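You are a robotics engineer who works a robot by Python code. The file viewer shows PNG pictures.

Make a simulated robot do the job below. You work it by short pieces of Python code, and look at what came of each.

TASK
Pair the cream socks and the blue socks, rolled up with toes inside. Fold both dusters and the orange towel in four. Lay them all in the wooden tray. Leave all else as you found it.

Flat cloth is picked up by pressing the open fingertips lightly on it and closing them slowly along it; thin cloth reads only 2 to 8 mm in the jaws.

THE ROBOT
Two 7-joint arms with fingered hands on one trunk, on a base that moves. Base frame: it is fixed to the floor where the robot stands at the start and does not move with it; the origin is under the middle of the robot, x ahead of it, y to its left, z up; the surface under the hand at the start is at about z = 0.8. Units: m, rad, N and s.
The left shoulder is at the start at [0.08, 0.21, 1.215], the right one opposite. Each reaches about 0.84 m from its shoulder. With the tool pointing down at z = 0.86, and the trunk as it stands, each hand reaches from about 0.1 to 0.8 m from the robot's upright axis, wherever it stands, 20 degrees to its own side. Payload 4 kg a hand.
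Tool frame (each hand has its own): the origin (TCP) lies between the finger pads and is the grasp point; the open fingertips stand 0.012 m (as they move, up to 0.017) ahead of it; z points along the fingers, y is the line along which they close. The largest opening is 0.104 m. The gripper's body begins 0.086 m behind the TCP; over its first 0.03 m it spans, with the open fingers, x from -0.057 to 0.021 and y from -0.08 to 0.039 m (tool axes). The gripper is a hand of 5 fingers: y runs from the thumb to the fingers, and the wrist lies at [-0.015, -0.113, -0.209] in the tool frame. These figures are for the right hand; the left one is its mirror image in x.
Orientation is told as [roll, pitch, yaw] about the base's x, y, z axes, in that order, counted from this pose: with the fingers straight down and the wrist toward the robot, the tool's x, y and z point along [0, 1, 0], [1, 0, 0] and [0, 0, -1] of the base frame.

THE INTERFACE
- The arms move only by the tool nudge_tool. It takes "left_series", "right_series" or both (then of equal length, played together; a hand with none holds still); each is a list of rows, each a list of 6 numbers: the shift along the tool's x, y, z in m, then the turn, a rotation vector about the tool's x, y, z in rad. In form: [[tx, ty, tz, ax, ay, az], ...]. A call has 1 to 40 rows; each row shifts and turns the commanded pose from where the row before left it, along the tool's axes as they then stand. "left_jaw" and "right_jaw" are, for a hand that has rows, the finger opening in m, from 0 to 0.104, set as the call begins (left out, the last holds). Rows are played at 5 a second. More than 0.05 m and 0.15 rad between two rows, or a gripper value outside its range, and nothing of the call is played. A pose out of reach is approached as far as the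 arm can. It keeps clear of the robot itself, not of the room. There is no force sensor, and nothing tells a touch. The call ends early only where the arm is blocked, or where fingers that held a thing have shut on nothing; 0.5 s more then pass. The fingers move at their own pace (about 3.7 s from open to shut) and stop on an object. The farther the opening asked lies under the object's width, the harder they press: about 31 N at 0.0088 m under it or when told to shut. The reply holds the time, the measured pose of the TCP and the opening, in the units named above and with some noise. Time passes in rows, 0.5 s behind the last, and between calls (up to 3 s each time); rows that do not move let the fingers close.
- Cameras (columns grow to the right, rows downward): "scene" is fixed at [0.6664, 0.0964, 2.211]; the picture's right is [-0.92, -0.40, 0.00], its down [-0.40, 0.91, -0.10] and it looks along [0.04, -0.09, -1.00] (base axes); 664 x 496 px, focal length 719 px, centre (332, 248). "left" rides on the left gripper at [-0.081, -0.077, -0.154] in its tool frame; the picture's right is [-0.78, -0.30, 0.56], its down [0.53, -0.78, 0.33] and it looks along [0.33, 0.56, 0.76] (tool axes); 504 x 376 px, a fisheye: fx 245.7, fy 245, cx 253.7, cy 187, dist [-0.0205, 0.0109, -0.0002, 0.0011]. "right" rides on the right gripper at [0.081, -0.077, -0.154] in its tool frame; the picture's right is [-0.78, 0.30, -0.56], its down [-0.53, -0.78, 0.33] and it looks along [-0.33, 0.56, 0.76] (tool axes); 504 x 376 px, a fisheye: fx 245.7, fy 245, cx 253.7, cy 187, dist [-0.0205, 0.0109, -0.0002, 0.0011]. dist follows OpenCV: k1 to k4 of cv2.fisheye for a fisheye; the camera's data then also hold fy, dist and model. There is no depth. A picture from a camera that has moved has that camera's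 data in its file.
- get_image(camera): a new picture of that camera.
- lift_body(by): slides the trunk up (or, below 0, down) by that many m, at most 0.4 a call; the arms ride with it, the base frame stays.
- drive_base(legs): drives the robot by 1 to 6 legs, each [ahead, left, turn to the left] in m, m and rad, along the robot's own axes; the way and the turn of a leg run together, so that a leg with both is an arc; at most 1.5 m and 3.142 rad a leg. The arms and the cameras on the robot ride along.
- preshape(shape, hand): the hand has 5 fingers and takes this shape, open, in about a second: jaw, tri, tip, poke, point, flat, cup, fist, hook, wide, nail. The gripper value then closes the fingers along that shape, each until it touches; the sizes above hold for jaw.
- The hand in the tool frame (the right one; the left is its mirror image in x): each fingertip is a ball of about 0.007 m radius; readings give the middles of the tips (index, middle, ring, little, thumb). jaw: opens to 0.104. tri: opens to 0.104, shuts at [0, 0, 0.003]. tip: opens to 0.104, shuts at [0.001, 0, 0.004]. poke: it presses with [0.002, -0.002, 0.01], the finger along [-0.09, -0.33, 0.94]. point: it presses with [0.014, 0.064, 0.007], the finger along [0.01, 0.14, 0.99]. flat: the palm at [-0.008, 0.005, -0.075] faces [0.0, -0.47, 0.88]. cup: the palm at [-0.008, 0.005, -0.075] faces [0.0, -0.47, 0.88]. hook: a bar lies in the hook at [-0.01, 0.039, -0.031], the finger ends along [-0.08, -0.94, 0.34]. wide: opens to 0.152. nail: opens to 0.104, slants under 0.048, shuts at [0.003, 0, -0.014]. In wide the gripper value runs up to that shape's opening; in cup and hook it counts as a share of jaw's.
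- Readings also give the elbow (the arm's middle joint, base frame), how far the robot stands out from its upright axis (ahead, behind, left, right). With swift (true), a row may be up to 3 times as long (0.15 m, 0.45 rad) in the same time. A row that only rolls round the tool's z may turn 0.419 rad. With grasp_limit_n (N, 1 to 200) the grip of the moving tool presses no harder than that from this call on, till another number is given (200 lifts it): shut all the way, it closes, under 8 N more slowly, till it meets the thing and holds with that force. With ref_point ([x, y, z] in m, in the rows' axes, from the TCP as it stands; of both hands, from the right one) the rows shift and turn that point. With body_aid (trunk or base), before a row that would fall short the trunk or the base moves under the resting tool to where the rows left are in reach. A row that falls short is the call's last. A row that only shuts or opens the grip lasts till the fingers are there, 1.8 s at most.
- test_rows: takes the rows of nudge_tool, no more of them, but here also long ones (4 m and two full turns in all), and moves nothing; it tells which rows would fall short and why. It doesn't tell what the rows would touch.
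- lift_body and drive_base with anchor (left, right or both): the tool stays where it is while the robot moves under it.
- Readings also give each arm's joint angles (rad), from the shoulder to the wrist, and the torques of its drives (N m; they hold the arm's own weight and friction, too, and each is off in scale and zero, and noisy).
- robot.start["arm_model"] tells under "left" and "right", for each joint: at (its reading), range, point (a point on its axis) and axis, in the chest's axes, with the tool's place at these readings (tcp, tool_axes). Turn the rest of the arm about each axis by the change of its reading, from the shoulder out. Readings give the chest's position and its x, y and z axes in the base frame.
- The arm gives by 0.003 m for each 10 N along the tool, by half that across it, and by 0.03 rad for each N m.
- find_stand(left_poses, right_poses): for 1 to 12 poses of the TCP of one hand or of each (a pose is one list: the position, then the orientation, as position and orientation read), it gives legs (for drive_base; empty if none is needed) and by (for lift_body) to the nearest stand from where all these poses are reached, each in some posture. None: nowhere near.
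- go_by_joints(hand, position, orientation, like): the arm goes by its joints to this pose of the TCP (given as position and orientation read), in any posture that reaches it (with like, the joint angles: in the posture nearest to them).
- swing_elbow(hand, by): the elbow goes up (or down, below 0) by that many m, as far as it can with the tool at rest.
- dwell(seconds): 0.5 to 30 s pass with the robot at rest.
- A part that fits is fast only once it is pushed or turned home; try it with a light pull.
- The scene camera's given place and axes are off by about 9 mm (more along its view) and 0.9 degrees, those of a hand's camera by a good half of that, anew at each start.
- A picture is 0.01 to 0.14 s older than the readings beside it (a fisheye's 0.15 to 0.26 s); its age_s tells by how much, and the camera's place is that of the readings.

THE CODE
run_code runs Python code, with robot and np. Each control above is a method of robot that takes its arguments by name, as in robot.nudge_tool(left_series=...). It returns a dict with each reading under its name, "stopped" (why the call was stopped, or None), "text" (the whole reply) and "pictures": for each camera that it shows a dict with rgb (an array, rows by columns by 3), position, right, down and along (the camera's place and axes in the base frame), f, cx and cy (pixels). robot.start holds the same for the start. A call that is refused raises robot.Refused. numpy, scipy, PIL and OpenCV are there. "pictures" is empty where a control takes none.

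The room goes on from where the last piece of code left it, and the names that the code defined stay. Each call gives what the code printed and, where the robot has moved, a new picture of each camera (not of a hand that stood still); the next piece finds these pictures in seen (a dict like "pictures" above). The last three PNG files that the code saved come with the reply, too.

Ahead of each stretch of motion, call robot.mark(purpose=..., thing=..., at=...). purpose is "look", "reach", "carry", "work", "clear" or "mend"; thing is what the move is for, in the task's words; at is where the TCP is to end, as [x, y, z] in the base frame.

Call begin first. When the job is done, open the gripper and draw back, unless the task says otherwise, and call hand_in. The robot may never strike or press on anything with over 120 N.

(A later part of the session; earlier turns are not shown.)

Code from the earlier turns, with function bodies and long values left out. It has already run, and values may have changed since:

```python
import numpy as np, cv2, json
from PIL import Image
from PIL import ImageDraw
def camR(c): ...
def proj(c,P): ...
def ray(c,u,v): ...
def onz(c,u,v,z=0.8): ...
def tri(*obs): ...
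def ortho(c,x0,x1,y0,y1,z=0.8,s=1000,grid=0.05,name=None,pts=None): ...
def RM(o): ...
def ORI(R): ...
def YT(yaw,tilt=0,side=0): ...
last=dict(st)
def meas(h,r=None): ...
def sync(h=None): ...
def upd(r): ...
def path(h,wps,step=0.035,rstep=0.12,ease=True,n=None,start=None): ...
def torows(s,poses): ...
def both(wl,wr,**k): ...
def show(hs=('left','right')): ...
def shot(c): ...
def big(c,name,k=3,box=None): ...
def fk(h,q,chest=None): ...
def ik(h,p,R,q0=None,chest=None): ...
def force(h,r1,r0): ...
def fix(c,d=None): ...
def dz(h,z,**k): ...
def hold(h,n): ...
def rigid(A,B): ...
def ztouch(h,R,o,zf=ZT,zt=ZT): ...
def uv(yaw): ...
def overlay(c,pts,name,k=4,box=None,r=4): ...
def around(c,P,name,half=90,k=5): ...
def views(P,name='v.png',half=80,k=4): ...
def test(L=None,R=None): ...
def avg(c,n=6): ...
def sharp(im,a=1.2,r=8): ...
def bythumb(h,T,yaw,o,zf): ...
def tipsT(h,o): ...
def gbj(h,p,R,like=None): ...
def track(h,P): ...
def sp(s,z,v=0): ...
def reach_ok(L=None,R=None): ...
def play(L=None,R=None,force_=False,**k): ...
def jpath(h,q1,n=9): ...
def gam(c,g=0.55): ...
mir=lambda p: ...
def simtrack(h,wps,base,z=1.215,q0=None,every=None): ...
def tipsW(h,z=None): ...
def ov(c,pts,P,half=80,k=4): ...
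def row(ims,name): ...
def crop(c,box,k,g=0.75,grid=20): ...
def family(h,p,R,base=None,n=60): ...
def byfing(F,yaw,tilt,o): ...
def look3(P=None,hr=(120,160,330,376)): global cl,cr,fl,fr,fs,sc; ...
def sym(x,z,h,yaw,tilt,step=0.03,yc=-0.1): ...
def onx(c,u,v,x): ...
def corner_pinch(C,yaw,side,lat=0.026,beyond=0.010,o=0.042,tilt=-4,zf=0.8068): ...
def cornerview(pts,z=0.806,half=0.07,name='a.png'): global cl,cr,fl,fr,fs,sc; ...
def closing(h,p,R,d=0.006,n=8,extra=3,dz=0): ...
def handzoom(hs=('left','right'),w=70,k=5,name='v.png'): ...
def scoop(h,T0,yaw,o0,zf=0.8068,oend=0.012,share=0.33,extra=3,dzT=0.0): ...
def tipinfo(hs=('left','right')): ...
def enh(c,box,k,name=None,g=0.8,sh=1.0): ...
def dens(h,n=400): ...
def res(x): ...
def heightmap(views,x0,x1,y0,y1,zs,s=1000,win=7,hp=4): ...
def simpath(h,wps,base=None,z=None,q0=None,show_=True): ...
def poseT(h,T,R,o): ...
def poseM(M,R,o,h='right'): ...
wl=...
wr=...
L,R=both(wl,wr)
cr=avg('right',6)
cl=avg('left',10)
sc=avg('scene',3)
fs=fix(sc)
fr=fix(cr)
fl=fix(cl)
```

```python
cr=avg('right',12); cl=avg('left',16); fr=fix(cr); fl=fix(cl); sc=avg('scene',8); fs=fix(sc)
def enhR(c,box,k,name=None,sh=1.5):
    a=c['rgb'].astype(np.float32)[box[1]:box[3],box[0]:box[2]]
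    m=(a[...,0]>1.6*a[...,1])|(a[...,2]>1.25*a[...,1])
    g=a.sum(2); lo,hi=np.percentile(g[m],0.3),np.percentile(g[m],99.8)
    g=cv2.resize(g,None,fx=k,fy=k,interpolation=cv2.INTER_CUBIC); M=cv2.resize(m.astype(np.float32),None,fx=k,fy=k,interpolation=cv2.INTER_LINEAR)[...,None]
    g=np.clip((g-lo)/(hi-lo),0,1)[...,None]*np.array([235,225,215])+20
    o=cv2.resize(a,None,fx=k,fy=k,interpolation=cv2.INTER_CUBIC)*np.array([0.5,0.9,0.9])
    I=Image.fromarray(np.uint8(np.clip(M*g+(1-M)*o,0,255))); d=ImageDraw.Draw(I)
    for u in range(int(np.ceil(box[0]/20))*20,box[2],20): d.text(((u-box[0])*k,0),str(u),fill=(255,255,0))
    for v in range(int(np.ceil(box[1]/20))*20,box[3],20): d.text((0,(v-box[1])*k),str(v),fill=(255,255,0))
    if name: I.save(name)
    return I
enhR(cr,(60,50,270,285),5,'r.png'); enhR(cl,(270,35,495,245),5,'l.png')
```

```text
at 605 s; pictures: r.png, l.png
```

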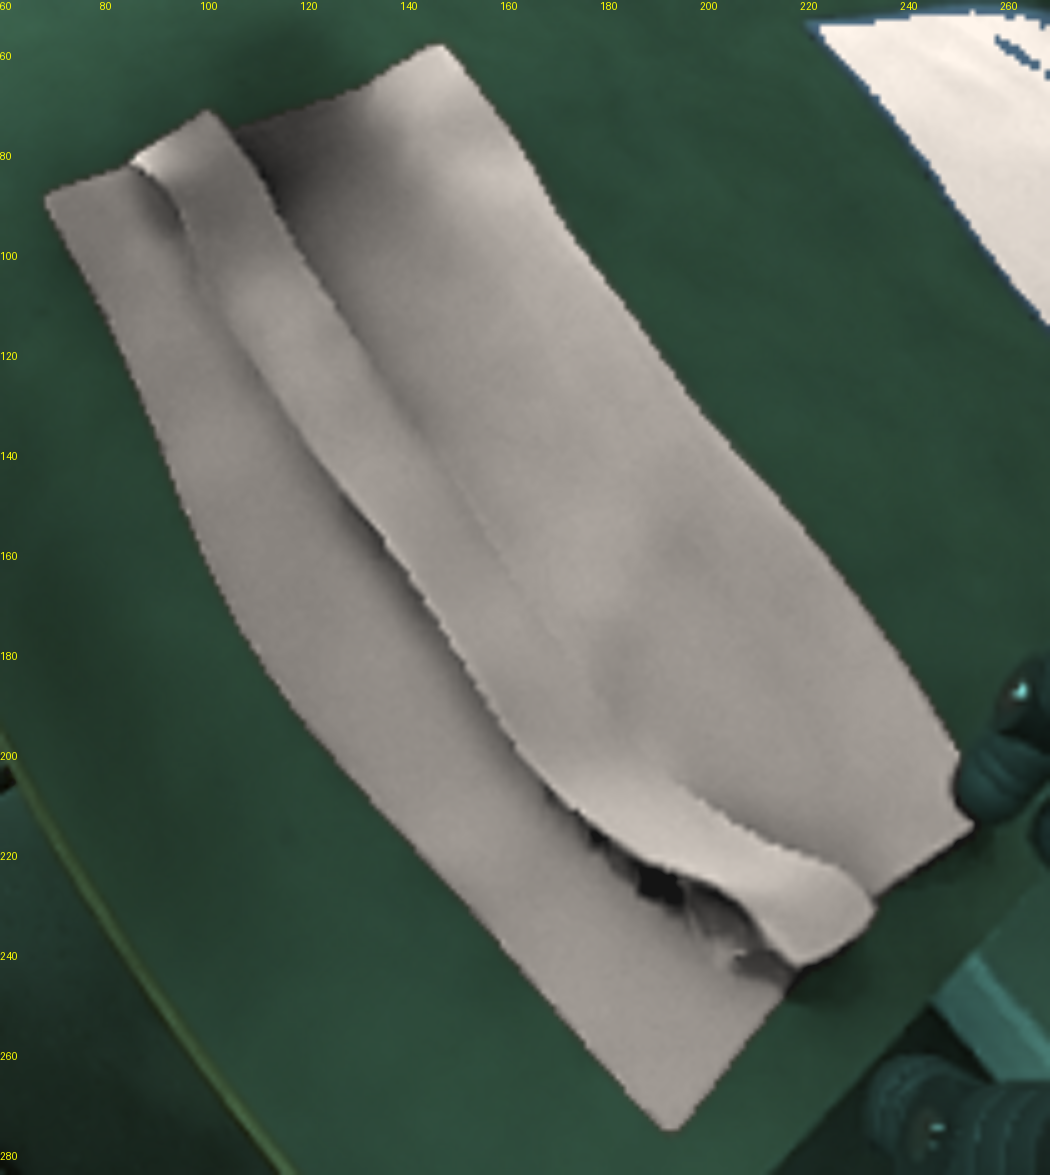

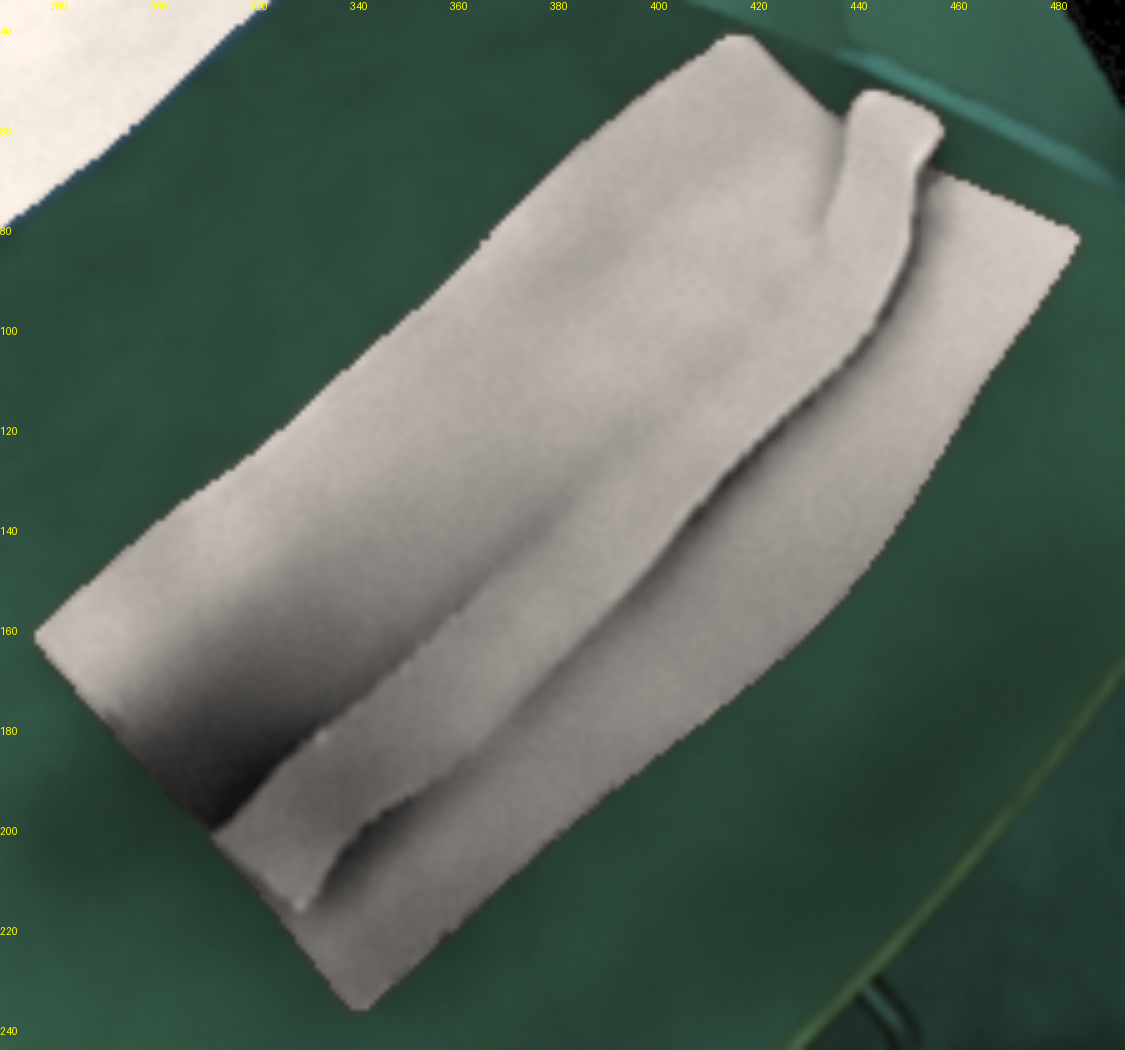

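```python
for n,a,b in [('L flap corner',(100,71),(310.5,200.5)),('L crease',(84.5,81),(328.5,216)),('R flap corner',(233.5,230.5),(441.5,52)),('R crease',(218,242),(457,59.5)),('L loop',(146,57.5),(275,161)),('R loop',(253,214),(417,41)),('near L',(67,88.5),(340,236.5)),('near R',(192,275),(484.5,81.5))]:
    P,e=tri((fr,*a),(fl,*b)); print(n,P.round(4),np.round(e,1).tolist())
row([enhR(cr,(170,190,260,280),8),enhR(cl,(400,35,495,110),8)],'r.png'); crop(sc,(470,0,580,80),10).save('l.png')
```

```text
L flap corner [ 0.5459 -0.5166  0.8181] [[1.5, -1.1], [1.5, 1.7]]
L crease [ 0.5216 -0.5203  0.8121] [[1.2, -0.8], [1.1, 1.3]]
R flap corner [ 0.5598 -0.779   0.8205] [[1.4, -1.2], [1.2, 1.2]]
R crease [ 0.5338 -0.7753  0.823 ] [[1.5, -1.3], [1.2, 1.2]]
L loop [ 0.6215 -0.5149  0.8203] [[1.3, -1.0], [1.3, 1.4]]
R loop [ 0.6015 -0.7828  0.8183] [[2.5, -2.2], [2.1, 2.1]]
near L [ 0.4987 -0.5157  0.8047] [[1.2, -0.8], [1.1, 1.3]]
near R [ 0.495  -0.7843  0.8021] [[1.5, -1.4], [1.3, 1.2]]
at 605 s; pictures: r.png, l.png
```

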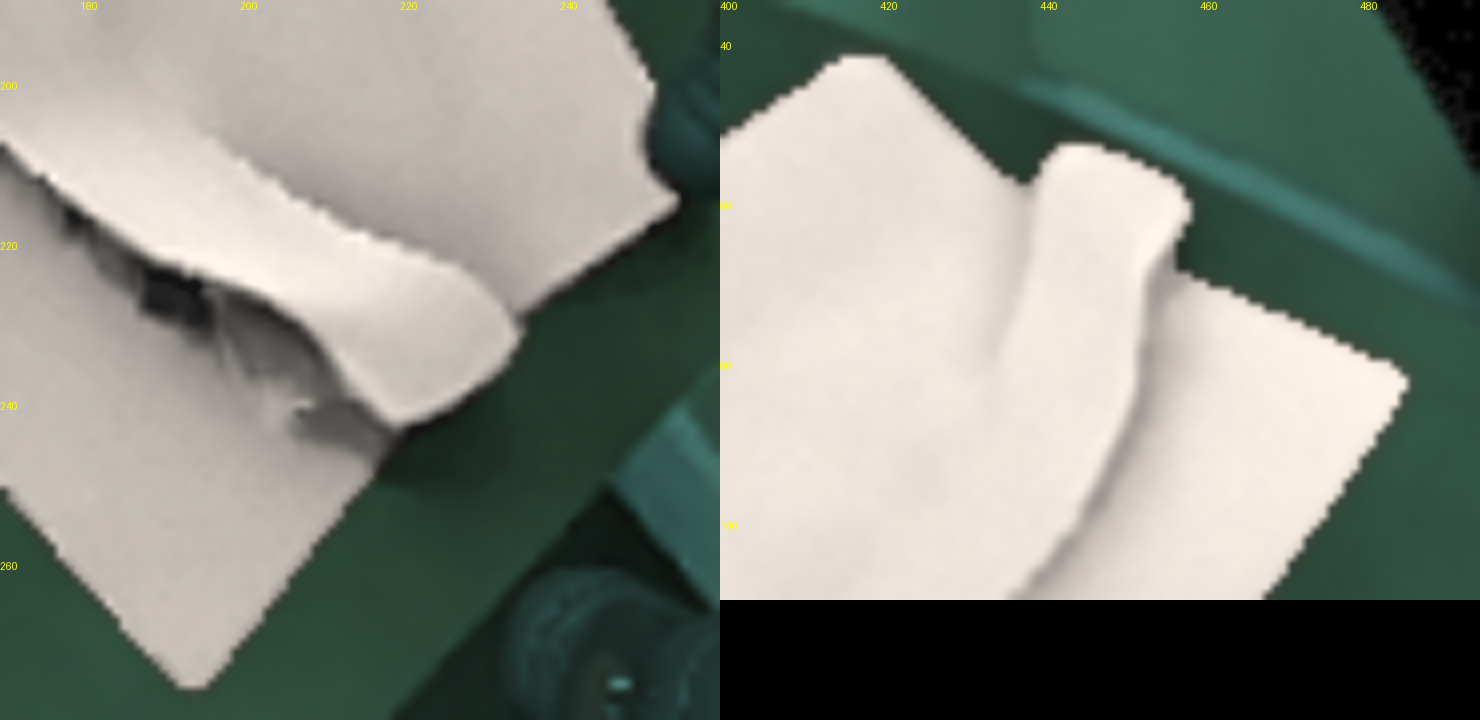

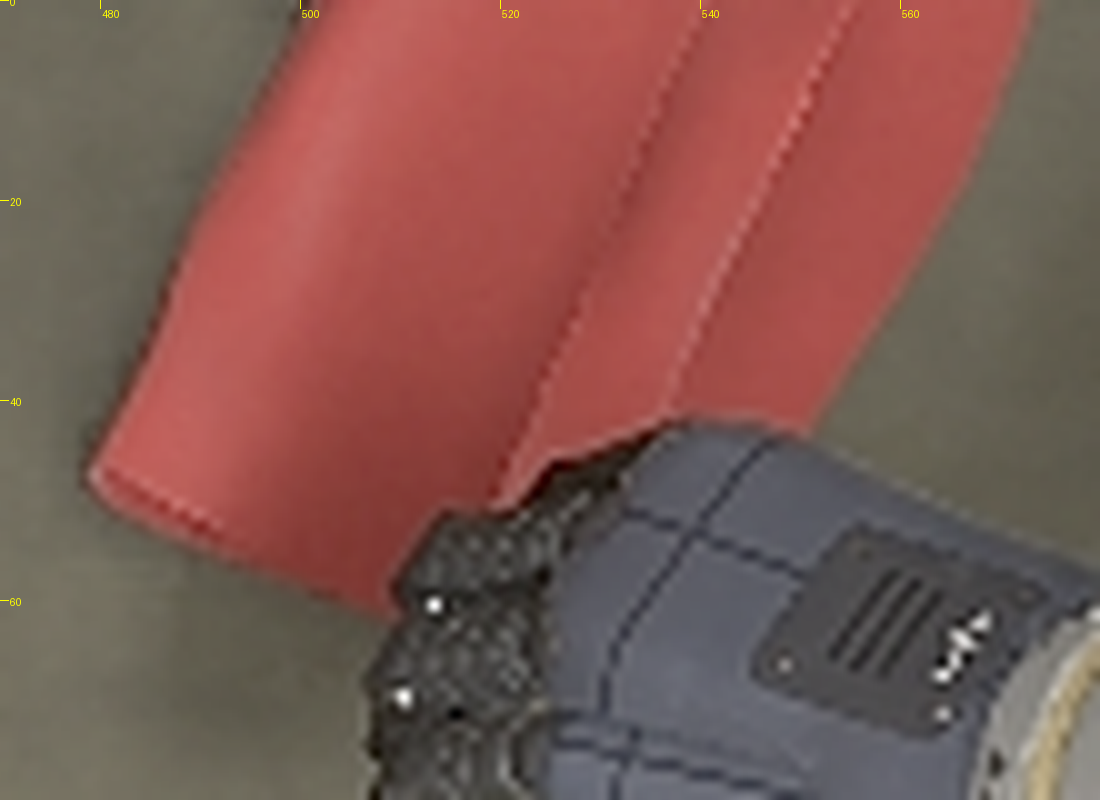

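```python
robot.mark(purpose='mend',thing='red duster',at=[0.47,-0.76,0.82])
osw=0.056
def FF(x,y,z,yaw,tilt,step,o=None): 
    p,R=byfing([x,y,z],yaw,tilt,osw if o is None else o); return (p,R,step)
wl=[FF(0.572,-0.535,0.85,-6,-10,0.025),FF(0.570,-0.540,0.8105,-6,-12,0.012),FF(0.545,-0.539,0.8105,-6,-12,0.008)]
wr=[FF(0.584,-0.762,0.85,10,-10,0.025),FF(0.582,-0.760,0.8105,10,-12,0.012),FF(0.555,-0.762,0.8105,10,-12,0.008)]
simpath('left',wl,show_=False); simpath('right',wr,show_=False)
L,R=both(wl,wr); play(L,R,lj=osw,rj=osw); print(tipsW('left').round(3),tipsW('right').round(3))
cr=avg('right',8); cl=avg('left',12); fr=fix(cr); fl=fix(cl)
row([enhR(cl,(190,120,390,280),4),enhR(cr,(120,120,320,280),4)],'r.png')
```

```text
left shelf clearance 0.353 joint margin 0.61 err 0.0
right shelf clearance 0.34 joint margin 0.6 err 0.0
t 608.1 rows 12 wall 5
l p [ 0.5121 -0.5356  0.8214] err mm [ 0.3 -0.1 -0.3] rot err [-0.2 -0.1  0. ] open 0.0544 elbow [0.343, -0.242, 1.132] 
   q [0.691, 1.213, -1.955, 1.712, 0.71, -1.077, 1.218] tau [0.53, 9.64, 4.21, 2.06, -0.49, 0.15, -0.1]
r p [ 0.522  -0.7665  0.822 ] err mm [-0.1  1.3  0.3] rot err [-0.2 -0.5 -0. ] open 0.0562 elbow [0.235, -0.985, 0.975] 
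   q [0.805, 0.564, -1.391, 1.693, 0.346, -1.382, 0.51] tau [-0.35, 7.38, 2.21, 5.28, -0.29, 0.49, -0.07]
[[ 0.545 -0.545  0.811]
 [ 0.548 -0.528  0.811]
 [ 0.55  -0.512  0.813]
 [ 0.555 -0.497  0.825]
 [ 0.477 -0.531  0.826]] [[ 0.554 -0.755  0.811]
 [ 0.557 -0.771  0.811]
 [ 0.562 -0.787  0.814]
 [ 0.568 -0.801  0.827]
 [ 0.487 -0.773  0.826]]
at 608 s; pictures: scene, right, left, r.png
```

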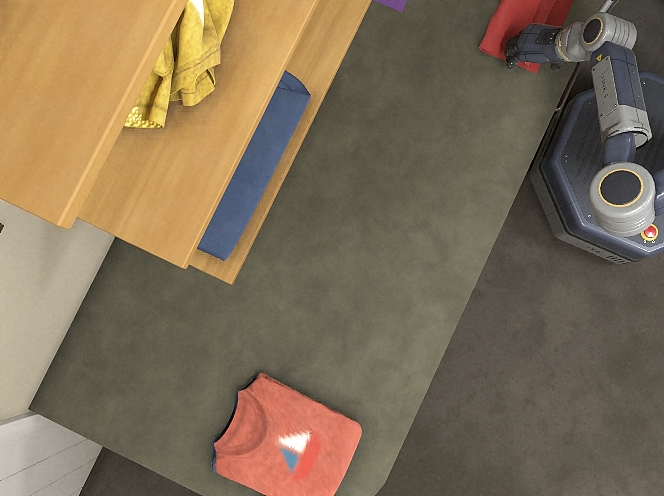

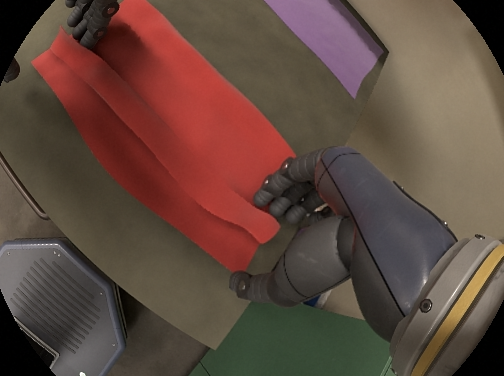

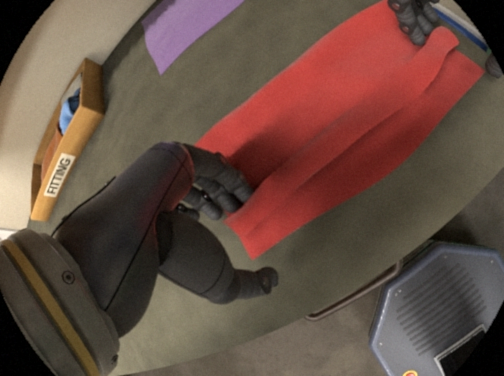

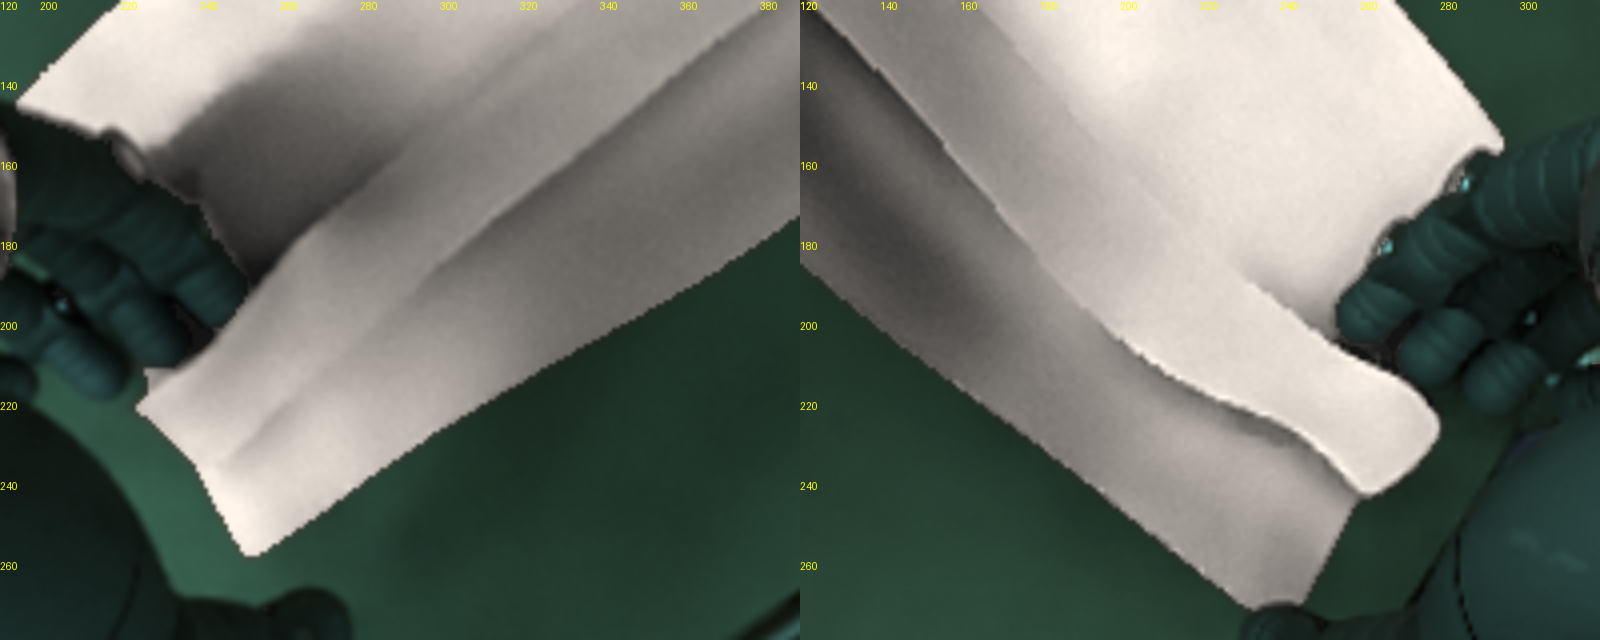

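```python
sc=avg('scene',6); fs=fix(sc)
def contrast(I):
    a=np.asarray(I).astype(np.float32); m=((a[...,0]>1.6*a[...,1])|(a[...,2]>1.25*a[...,1]))&(a.sum(2)>60)
    g=a.sum(2); lo,hi=np.percentile(g[m],0.5),np.percentile(g[m],97)
    o=np.where(m[...,None],np.clip((g-lo)/(hi-lo),0,1.1)[...,None]*np.array([210,190,180])+25,a)
    return Image.fromarray(np.uint8(np.clip(o,0,255)))
def ortho2(c,x0,x1,y0,y1,z,s,grid=0.02,pts=None):
    I=contrast(ortho(c,x0,x1,y0,y1,z=z,s=s,grid=0)); d=ImageDraw.Draw(I,'RGBA'); W,H=I.size
    for x in np.arange(np.ceil(x0/grid)*grid,x1,grid):
        d.line([(0,(x1-x)*s),(W,(x1-x)*s)],fill=(0,200,255,50)); d.text((2,(x1-x)*s),f'{x:.2f}',fill=(255,255,0,255))
    for y in np.arange(np.ceil(y0/grid)*grid,y1,grid):
        d.line([((y1-y)*s,0),((y1-y)*s,H)],fill=(0,200,255,50)); d.text(((y1-y)*s+2,2),f'{y:.2f}',fill=(255,255,0,255))
    if pts is not None:
        for p in pts:
            a,b=(y1-p[1])*s,(x1-p[0])*s; d.ellipse([a-3,b-3,a+3,b+3],outline=(255,0,255,255))
    return I
row([ortho2(c,0.44,0.66,-0.83,-0.48,0.805,2200) for c in(fl,fr)],'a.png'); ortho2(fs,0.44,0.66,-0.72,-0.48,0.805,3000).save('b.png')
```

```text
at 608 s; pictures: a.png, b.png
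```

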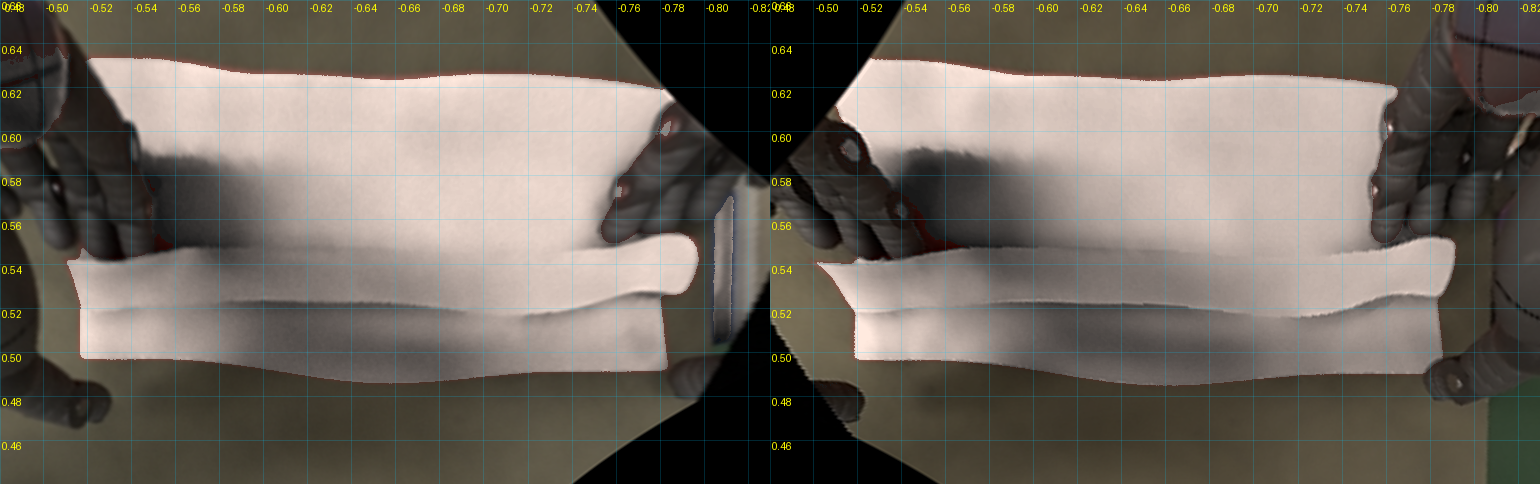

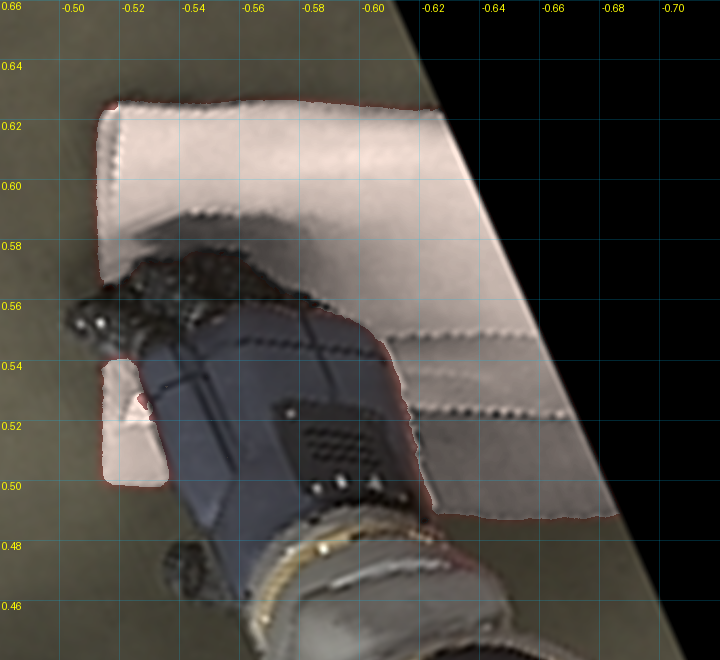

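```python
wl=[FF(0.533,-0.539,0.814,-6,-12,0.006),FF(0.518,-0.538,0.820,-6,-12,0.006)]
wr=[FF(0.540,-0.762,0.813,10,-12,0.006),FF(0.521,-0.763,0.820,10,-12,0.006)]
L,R=both(wl,wr); play(L,R,quiet=True)
cr=avg('right',8); cl=avg('left',12); fr=fix(cr); fl=fix(cl)
row([enhR(cl,(190,100,390,280),4),enhR(cr,(120,100,320,280),4)],'r.png')
row([ortho2(c,0.44,0.66,-0.83,-0.48,0.805,2200) for c in(fl,fr)],'a.png')
```

```text
at 610 s; pictures: scene, right, left, r.png, a.png
```

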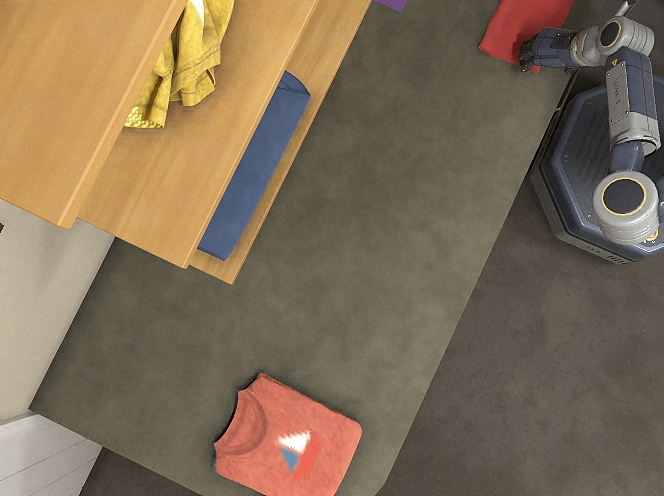

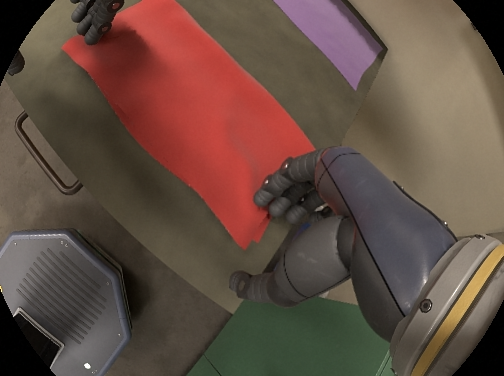

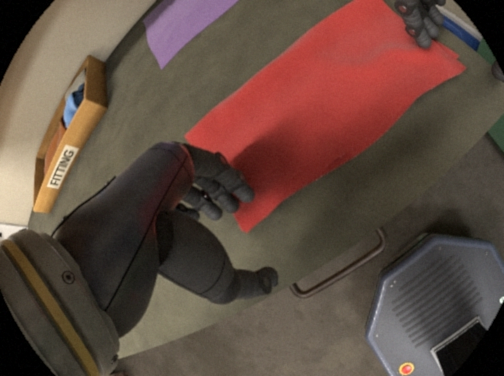

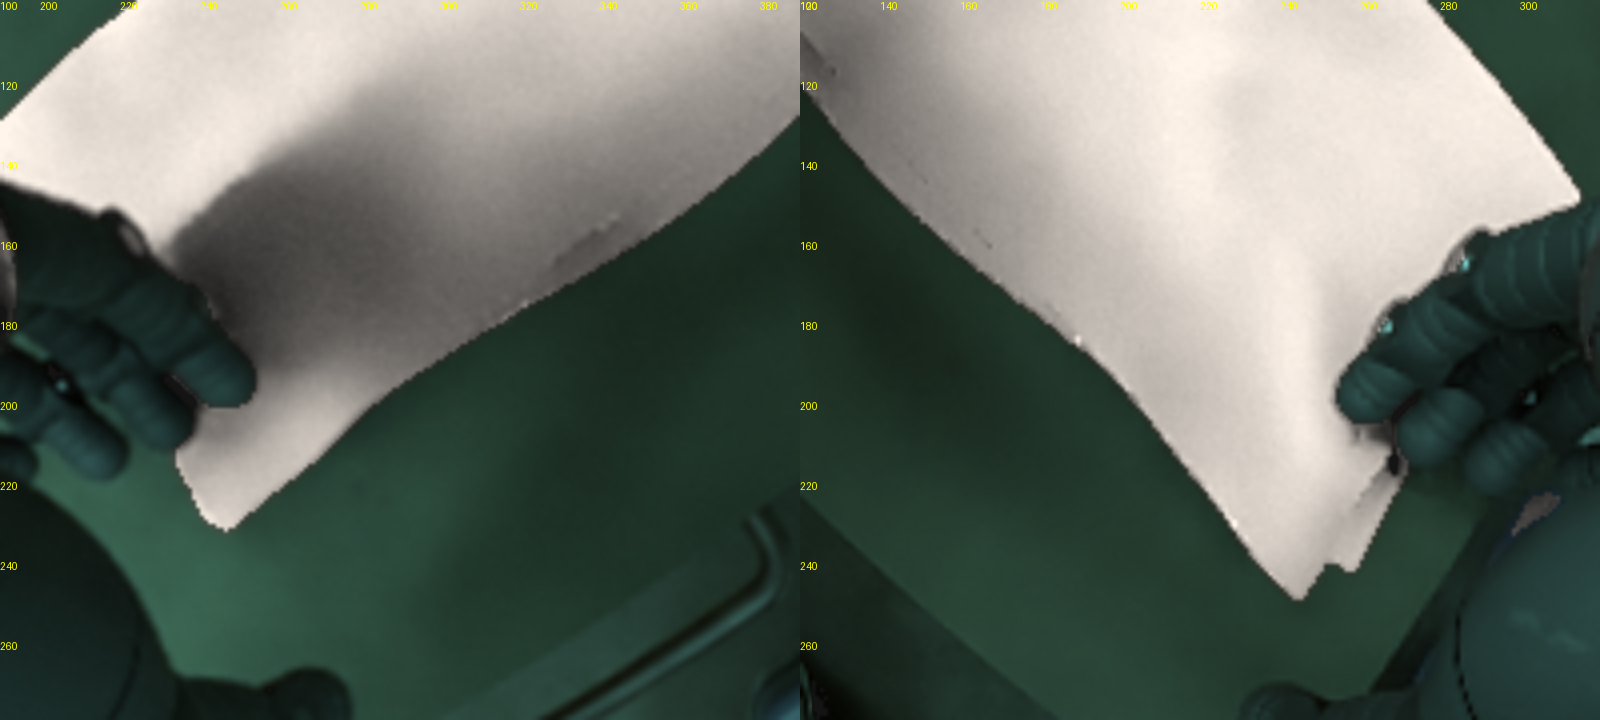

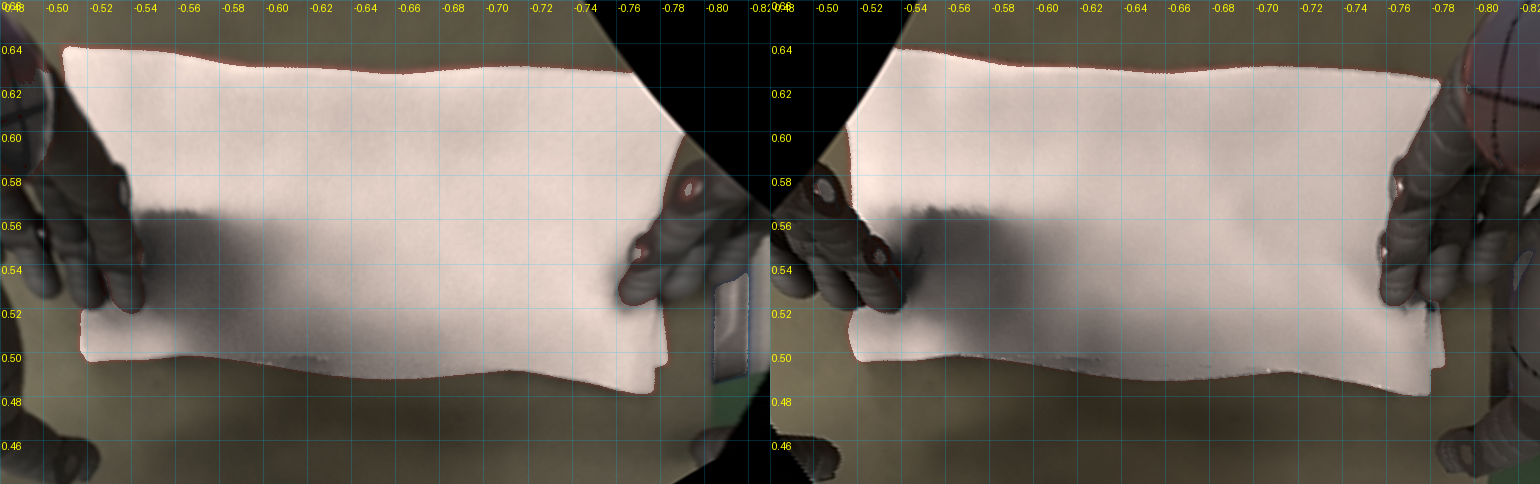

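```python
def FM(x,y,z,yaw,tilt,o,step=0.02):
    p,R=byfing([x,y,z],yaw,tilt,o); return (p,R,step)
wr=[FM(0.53,-0.765,0.85,25,-10,0.05),FM(0.553,-0.753,0.84,88,-8,0.035),FM(0.553,-0.753,0.809,88,-8,0.035),FM(0.553,-0.797,0.809,88,-4,0.035),FM(0.553,-0.797,0.809,88,30,0.03),FM(0.553,-0.81,0.809,88,45,0.0),([0.555,-0.79,0.865],YT(88,25)),([0.556,-0.70,0.905],YT(90,5)),([0.557,-0.60,0.83],YT(91,-15))]
simpath('right',wr)
simpath('left',[([0.49,-0.52,0.86],YT(-8,-6)),([0.53,-0.40,0.89],YT(-20,4))])
print(last['stands out'])
```

```text
r [ 0.502 -0.778  0.859] [ 0.96  0.63 -1.45  1.83  0.54 -1.4   0.23] 0.0 elbow [ 0.23 -1.01  0.99] wrist [ 0.44 -0.82  1.09]
r [ 0.552 -0.777  0.847] [ 0.69  0.92 -1.31  1.31  1.31 -1.36 -1.06] 0.0 elbow [ 0.31 -1.02  1.04] wrist [ 0.56 -0.86  1.07]
r [ 0.552 -0.777  0.816] [ 0.68  0.88 -1.33  1.25  1.29 -1.3  -1.12] 0.0 elbow [ 0.31 -1.01  1.03] wrist [ 0.56 -0.86  1.04]
r [ 0.552 -0.821  0.815] [ 0.8   0.86 -1.3   1.21  1.37 -1.34 -1.29] 0.0 elbow [ 0.28 -1.03  1.03] wrist [ 0.56 -0.92  1.03]
r [ 0.552 -0.818  0.801] [ 0.77  0.74 -1.04  0.75  1.83 -1.51 -1.88] 0.0 elbow [ 0.27 -1.    1.  ] wrist [ 0.56 -1.02  0.93]
r [ 0.553 -0.818  0.807] [ 0.62  0.78 -0.91  0.39  2.02 -1.7  -2.12] 0.0 elbow [ 0.3  -0.99  1.01] wrist [ 0.56 -1.05  0.87]
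r [ 0.555 -0.79   0.865] [ 0.82  0.75 -1.06  1.08  1.72 -1.46 -1.57] 0.0 elbow [ 0.26 -1.01  1.  ] wrist [ 0.56 -0.98  1.01]
r [ 0.556 -0.7    0.905] [ 0.57  0.92 -1.17  1.32  1.46 -1.34 -1.04] 0.0 elbow [ 0.33 -1.    1.04] wrist [ 0.57 -0.83  1.1 ]
r [ 0.557 -0.6    0.83 ] [ 0.08  1.03 -1.29  1.01  1.24 -1.22 -0.77] 0.0 elbow [ 0.39 -0.9   1.07] wrist [ 0.57 -0.66  1.06]
right shelf clearance 0.251 joint margin 0.3 err 0.0
l [ 0.49 -0.52  0.86] [ 0.84  1.25 -1.99  1.94  0.58 -1.11  1.28] 0.0 elbow [ 0.32 -0.21  1.14] wrist [ 0.4  -0.49  1.08]
l [ 0.53 -0.4   0.89] [ 1.2   1.56 -2.13  1.88  0.75 -0.45  0.87] 0.0 elbow [ 0.24 -0.15  1.24] wrist [ 0.42 -0.34  1.09]
left shelf clearance 0.375 joint margin 0.44 err 0.0
[0.5, 0.27, 0.48, 0.41]
at 610 s; pictures: none, as the robot has not moved
```

```python
robot.mark(purpose='reach',thing='red duster',at=[0.552,-0.777,0.816])
oe=0.034
wr=[FM(0.522,-0.763,0.845,22,-10,0.05,0.02),FM(0.55,-0.755,0.848,70,-8,oe,0.02),FM(0.553,-0.753,0.826,87,-8,oe,0.015)]
wl=[([0.488,-0.528,0.862],YT(-8,-8),0.015),([0.52,-0.42,0.885],YT(-18,2),0.02)]
L,R=both(wl,wr); play(L,R,rj=oe)
cr=avg('right',8); cl=avg('left',12); fr=fix(cr); fl=fix(cl)
row([ortho2(c,0.46,0.66,-0.84,-0.66,0.803,3600,pts=tipsW('right',z=0.803)) for c in(fl,fr)],'a.png')
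```

```text
t 613.4 rows 14 wall 4
l p [ 0.5204 -0.4193  0.8854] err mm [0.4 0.7 0.4] rot err [0.  0.1 0.2] open 0.0544 elbow [0.235, -0.154, 1.211] 
   q [1.176, 1.478, -2.068, 1.92, 0.721, -0.607, 0.899] tau [0.18, 9.23, 4.63, 1.28, -0.41, 0.41, -0.17]
r p [ 0.5514 -0.7745  0.8338] err mm [-0.4  1.7  0.5] rot err [-0.   0.2  0.1] open 0.0338 elbow [0.308, -1.021, 1.041] 
   q [0.695, 0.908, -1.332, 1.297, 1.307, -1.318, -1.051] tau [0.14, 11.1, 3.9, 4.8, 0.45, 0.4, 0.0]
at 613 s; pictures: scene, right, left, a.png
```

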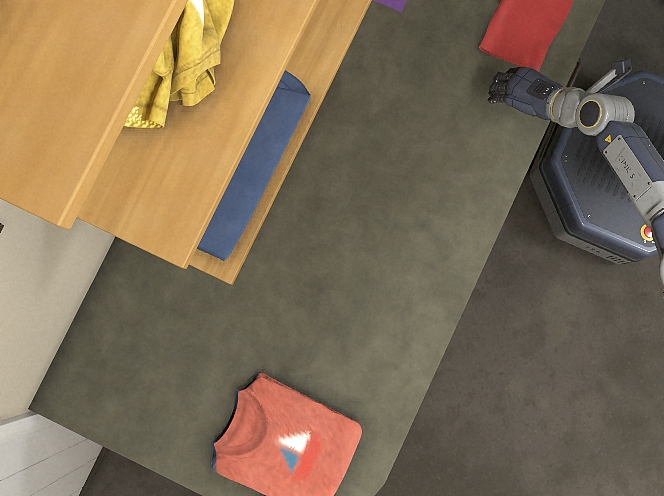

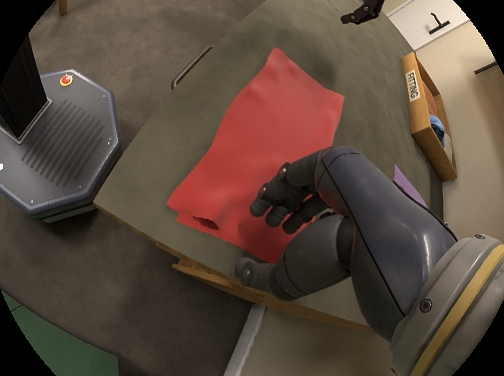

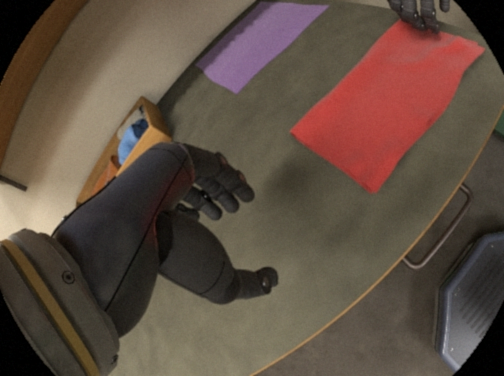

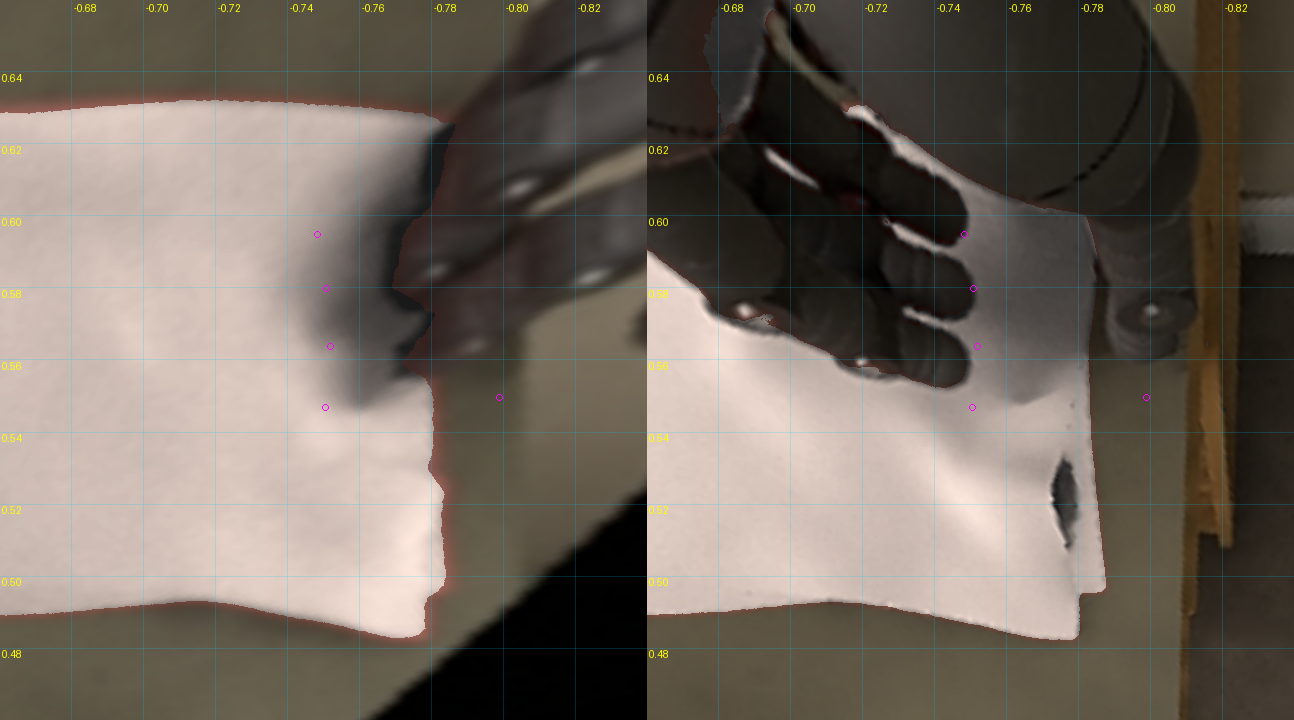

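```python
robot.mark(purpose='work',thing='red duster',at=[0.552,-0.82,0.815])
play(None,path('right',[FM(0.553,-0.754,0.812,88,-8,oe,0.007),FM(0.553,-0.754,0.8088,88,-8,oe,0.003)]),quiet=True); print(tipsW('right').round(4))
play(None,path('right',[FM(0.5525,-0.772,0.8088,88,-6,oe,0.006)]),quiet=True); print(tipsW('right').round(4))
cr=avg('right',8); cl=avg('left',12); fr=fix(cr); fl=fix(cl)
row([ortho2(fl,0.46,0.66,-0.84,-0.48,0.803,2600),ortho2(fr,0.46,0.66,-0.84,-0.66,0.803,2600,pts=tipsW('right',z=0.803))],'a.png')
```

```text
[[ 0.5474 -0.7519  0.8088]
 [ 0.5645 -0.7531  0.8091]
 [ 0.5806 -0.7515  0.8127]
 [ 0.5953 -0.7489  0.8248]
 [ 0.5512 -0.8003  0.8167]]
[[ 0.5457 -0.7696  0.8088]
 [ 0.5633 -0.7707  0.8089]
 [ 0.5794 -0.7692  0.8124]
 [ 0.5942 -0.767   0.8246]
 [ 0.5499 -0.818   0.8151]]
at 616 s; pictures: scene, right, a.png
```

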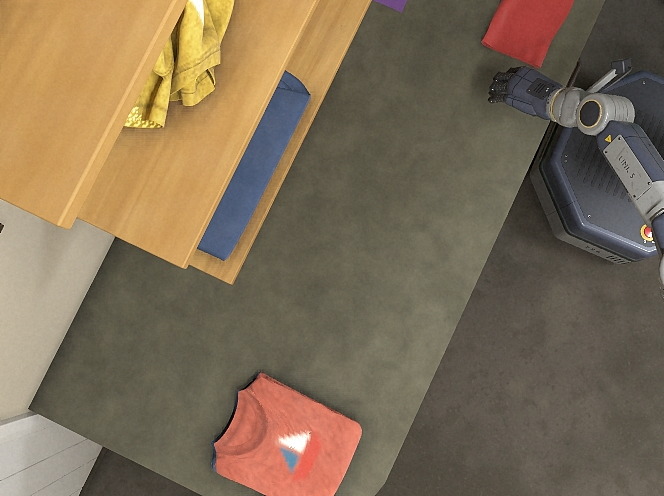

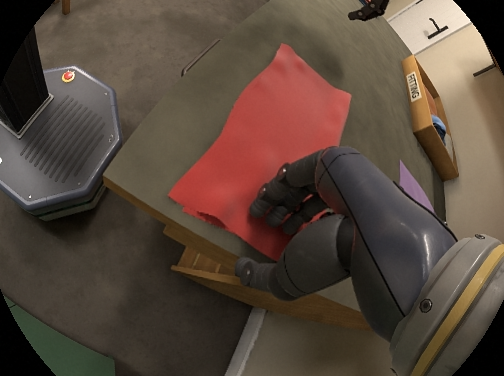

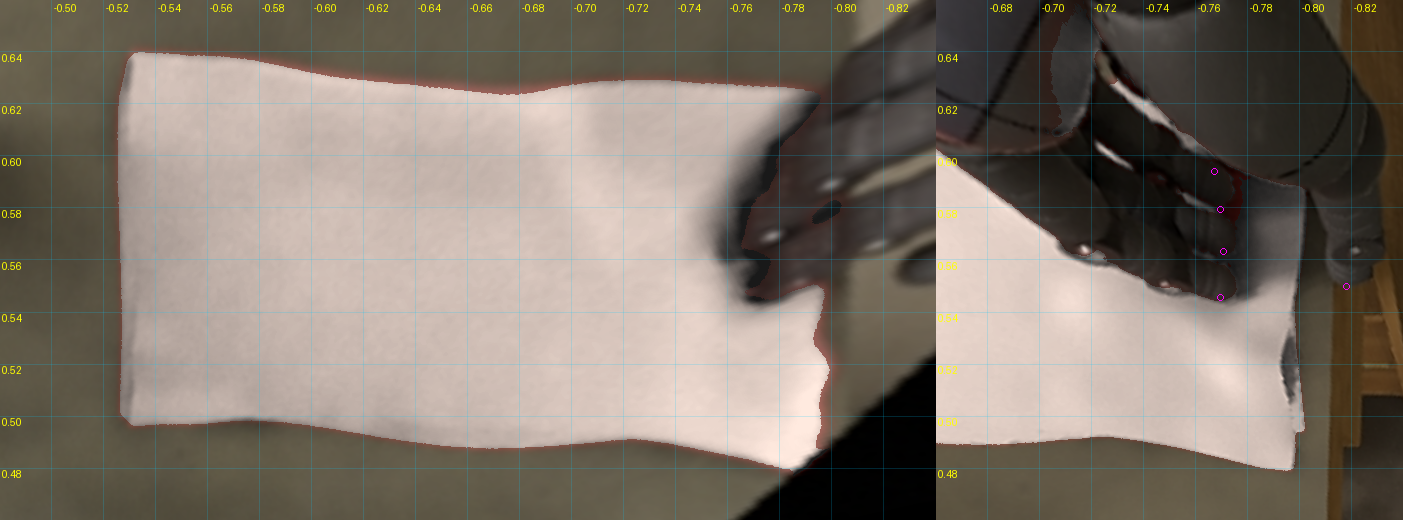

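```python
play(None,path('right',[FM(0.552,-0.790,0.8088,88,-2,oe,0.007),FM(0.552,-0.799,0.8088,87,12,oe,0.005),FM(0.552,-0.799,0.8086,86,32,oe,0.005)],rstep=0.10),quiet=True); print(tipsW('right').round(4))
cr=avg('right',6); A=enh(cr,(150,150,320,310),4,sh=0.5)
rows=[FM(0.552,y,0.8086,86,t,o)[:2] for y,t,o in((-0.799,34,0.0284),(-0.799,37,0.0228),(-0.7995,39,0.018))]
play(None,rows,rj=0.018,quiet=True); print(tipsW('right').round(4),last['right_opening'],last['right_joint angles'])
cr=avg('right',6); row([A,enh(cr,(150,150,320,310),4,sh=0.5)],'a.png')
```

```text
[[ 0.5453 -0.7971  0.809 ]
 [ 0.5629 -0.7987  0.8088]
 [ 0.5788 -0.8004  0.8129]
 [ 0.593  -0.8067  0.8243]
 [ 0.5485 -0.8393  0.7841]]
[[ 0.546  -0.7994  0.808 ]
 [ 0.5627 -0.7977  0.8094]
 [ 0.578  -0.8041  0.8103]
 [ 0.5933 -0.8105  0.8208]
 [ 0.5506 -0.821   0.7906]] 0.018 [0.747, 0.723, -1.004, 0.63, 1.963, -1.564, -1.997]
at 620 s; pictures: scene, right, a.png
```

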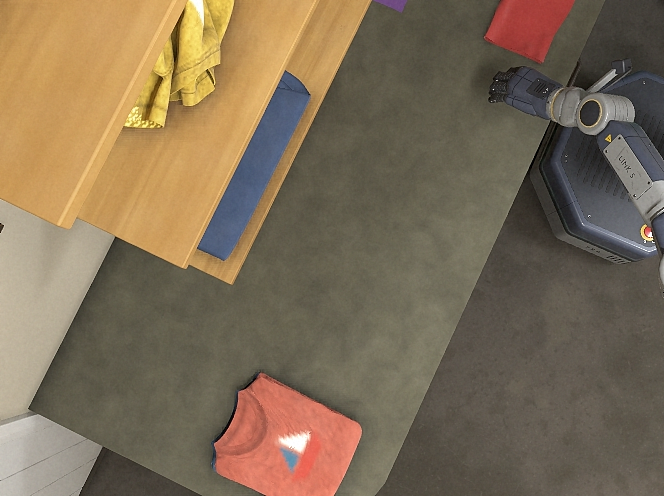

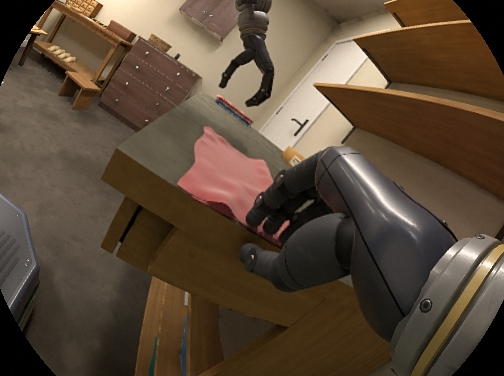

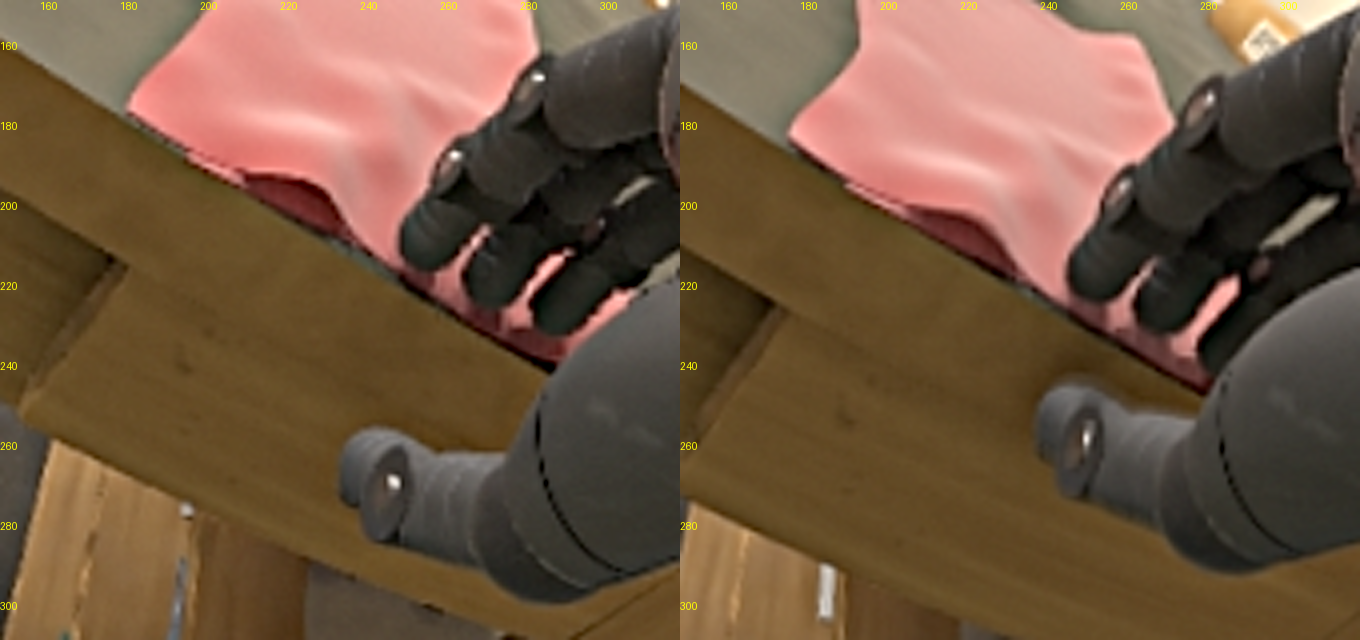

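```python
robot.mark(purpose='mend',thing='red duster',at=[0.552,-0.818,0.802])
play(None,path('right',[FM(0.552,-0.797,0.814,86,35,0.028,0.004),FM(0.552,-0.783,0.814,86,28,0.038,0.006),FM(0.552,-0.782,0.8072,86,28,0.038,0.003)]),rj=0.038,quiet=True); print(tipsW('right').round(4))
play(None,path('right',[FM(0.552,-0.801,0.8072,86,30,0.038,0.005)]),quiet=True); print(tipsW('right').round(4))
cr=avg('right',6); cl=avg('left',12); fl=fix(cl); fr=fix(cr)
row([enh(cr,(150,150,320,310),4,sh=0.5),ortho2(fl,0.46,0.66,-0.86,-0.50,0.803,2600)],'a.png')
```

```text
[[ 0.545  -0.7812  0.8088]
 [ 0.563  -0.7828  0.8089]
 [ 0.5777 -0.7848  0.8113]
 [ 0.5929 -0.7891  0.8243]
 [ 0.5474 -0.8284  0.7843]]
[[ 0.5455 -0.8003  0.8087]
 [ 0.563  -0.8004  0.8092]
 [ 0.5783 -0.804   0.8111]
 [ 0.5935 -0.8087  0.8239]
 [ 0.5478 -0.8467  0.7827]]
at 623 s; pictures: scene, right, a.png
```

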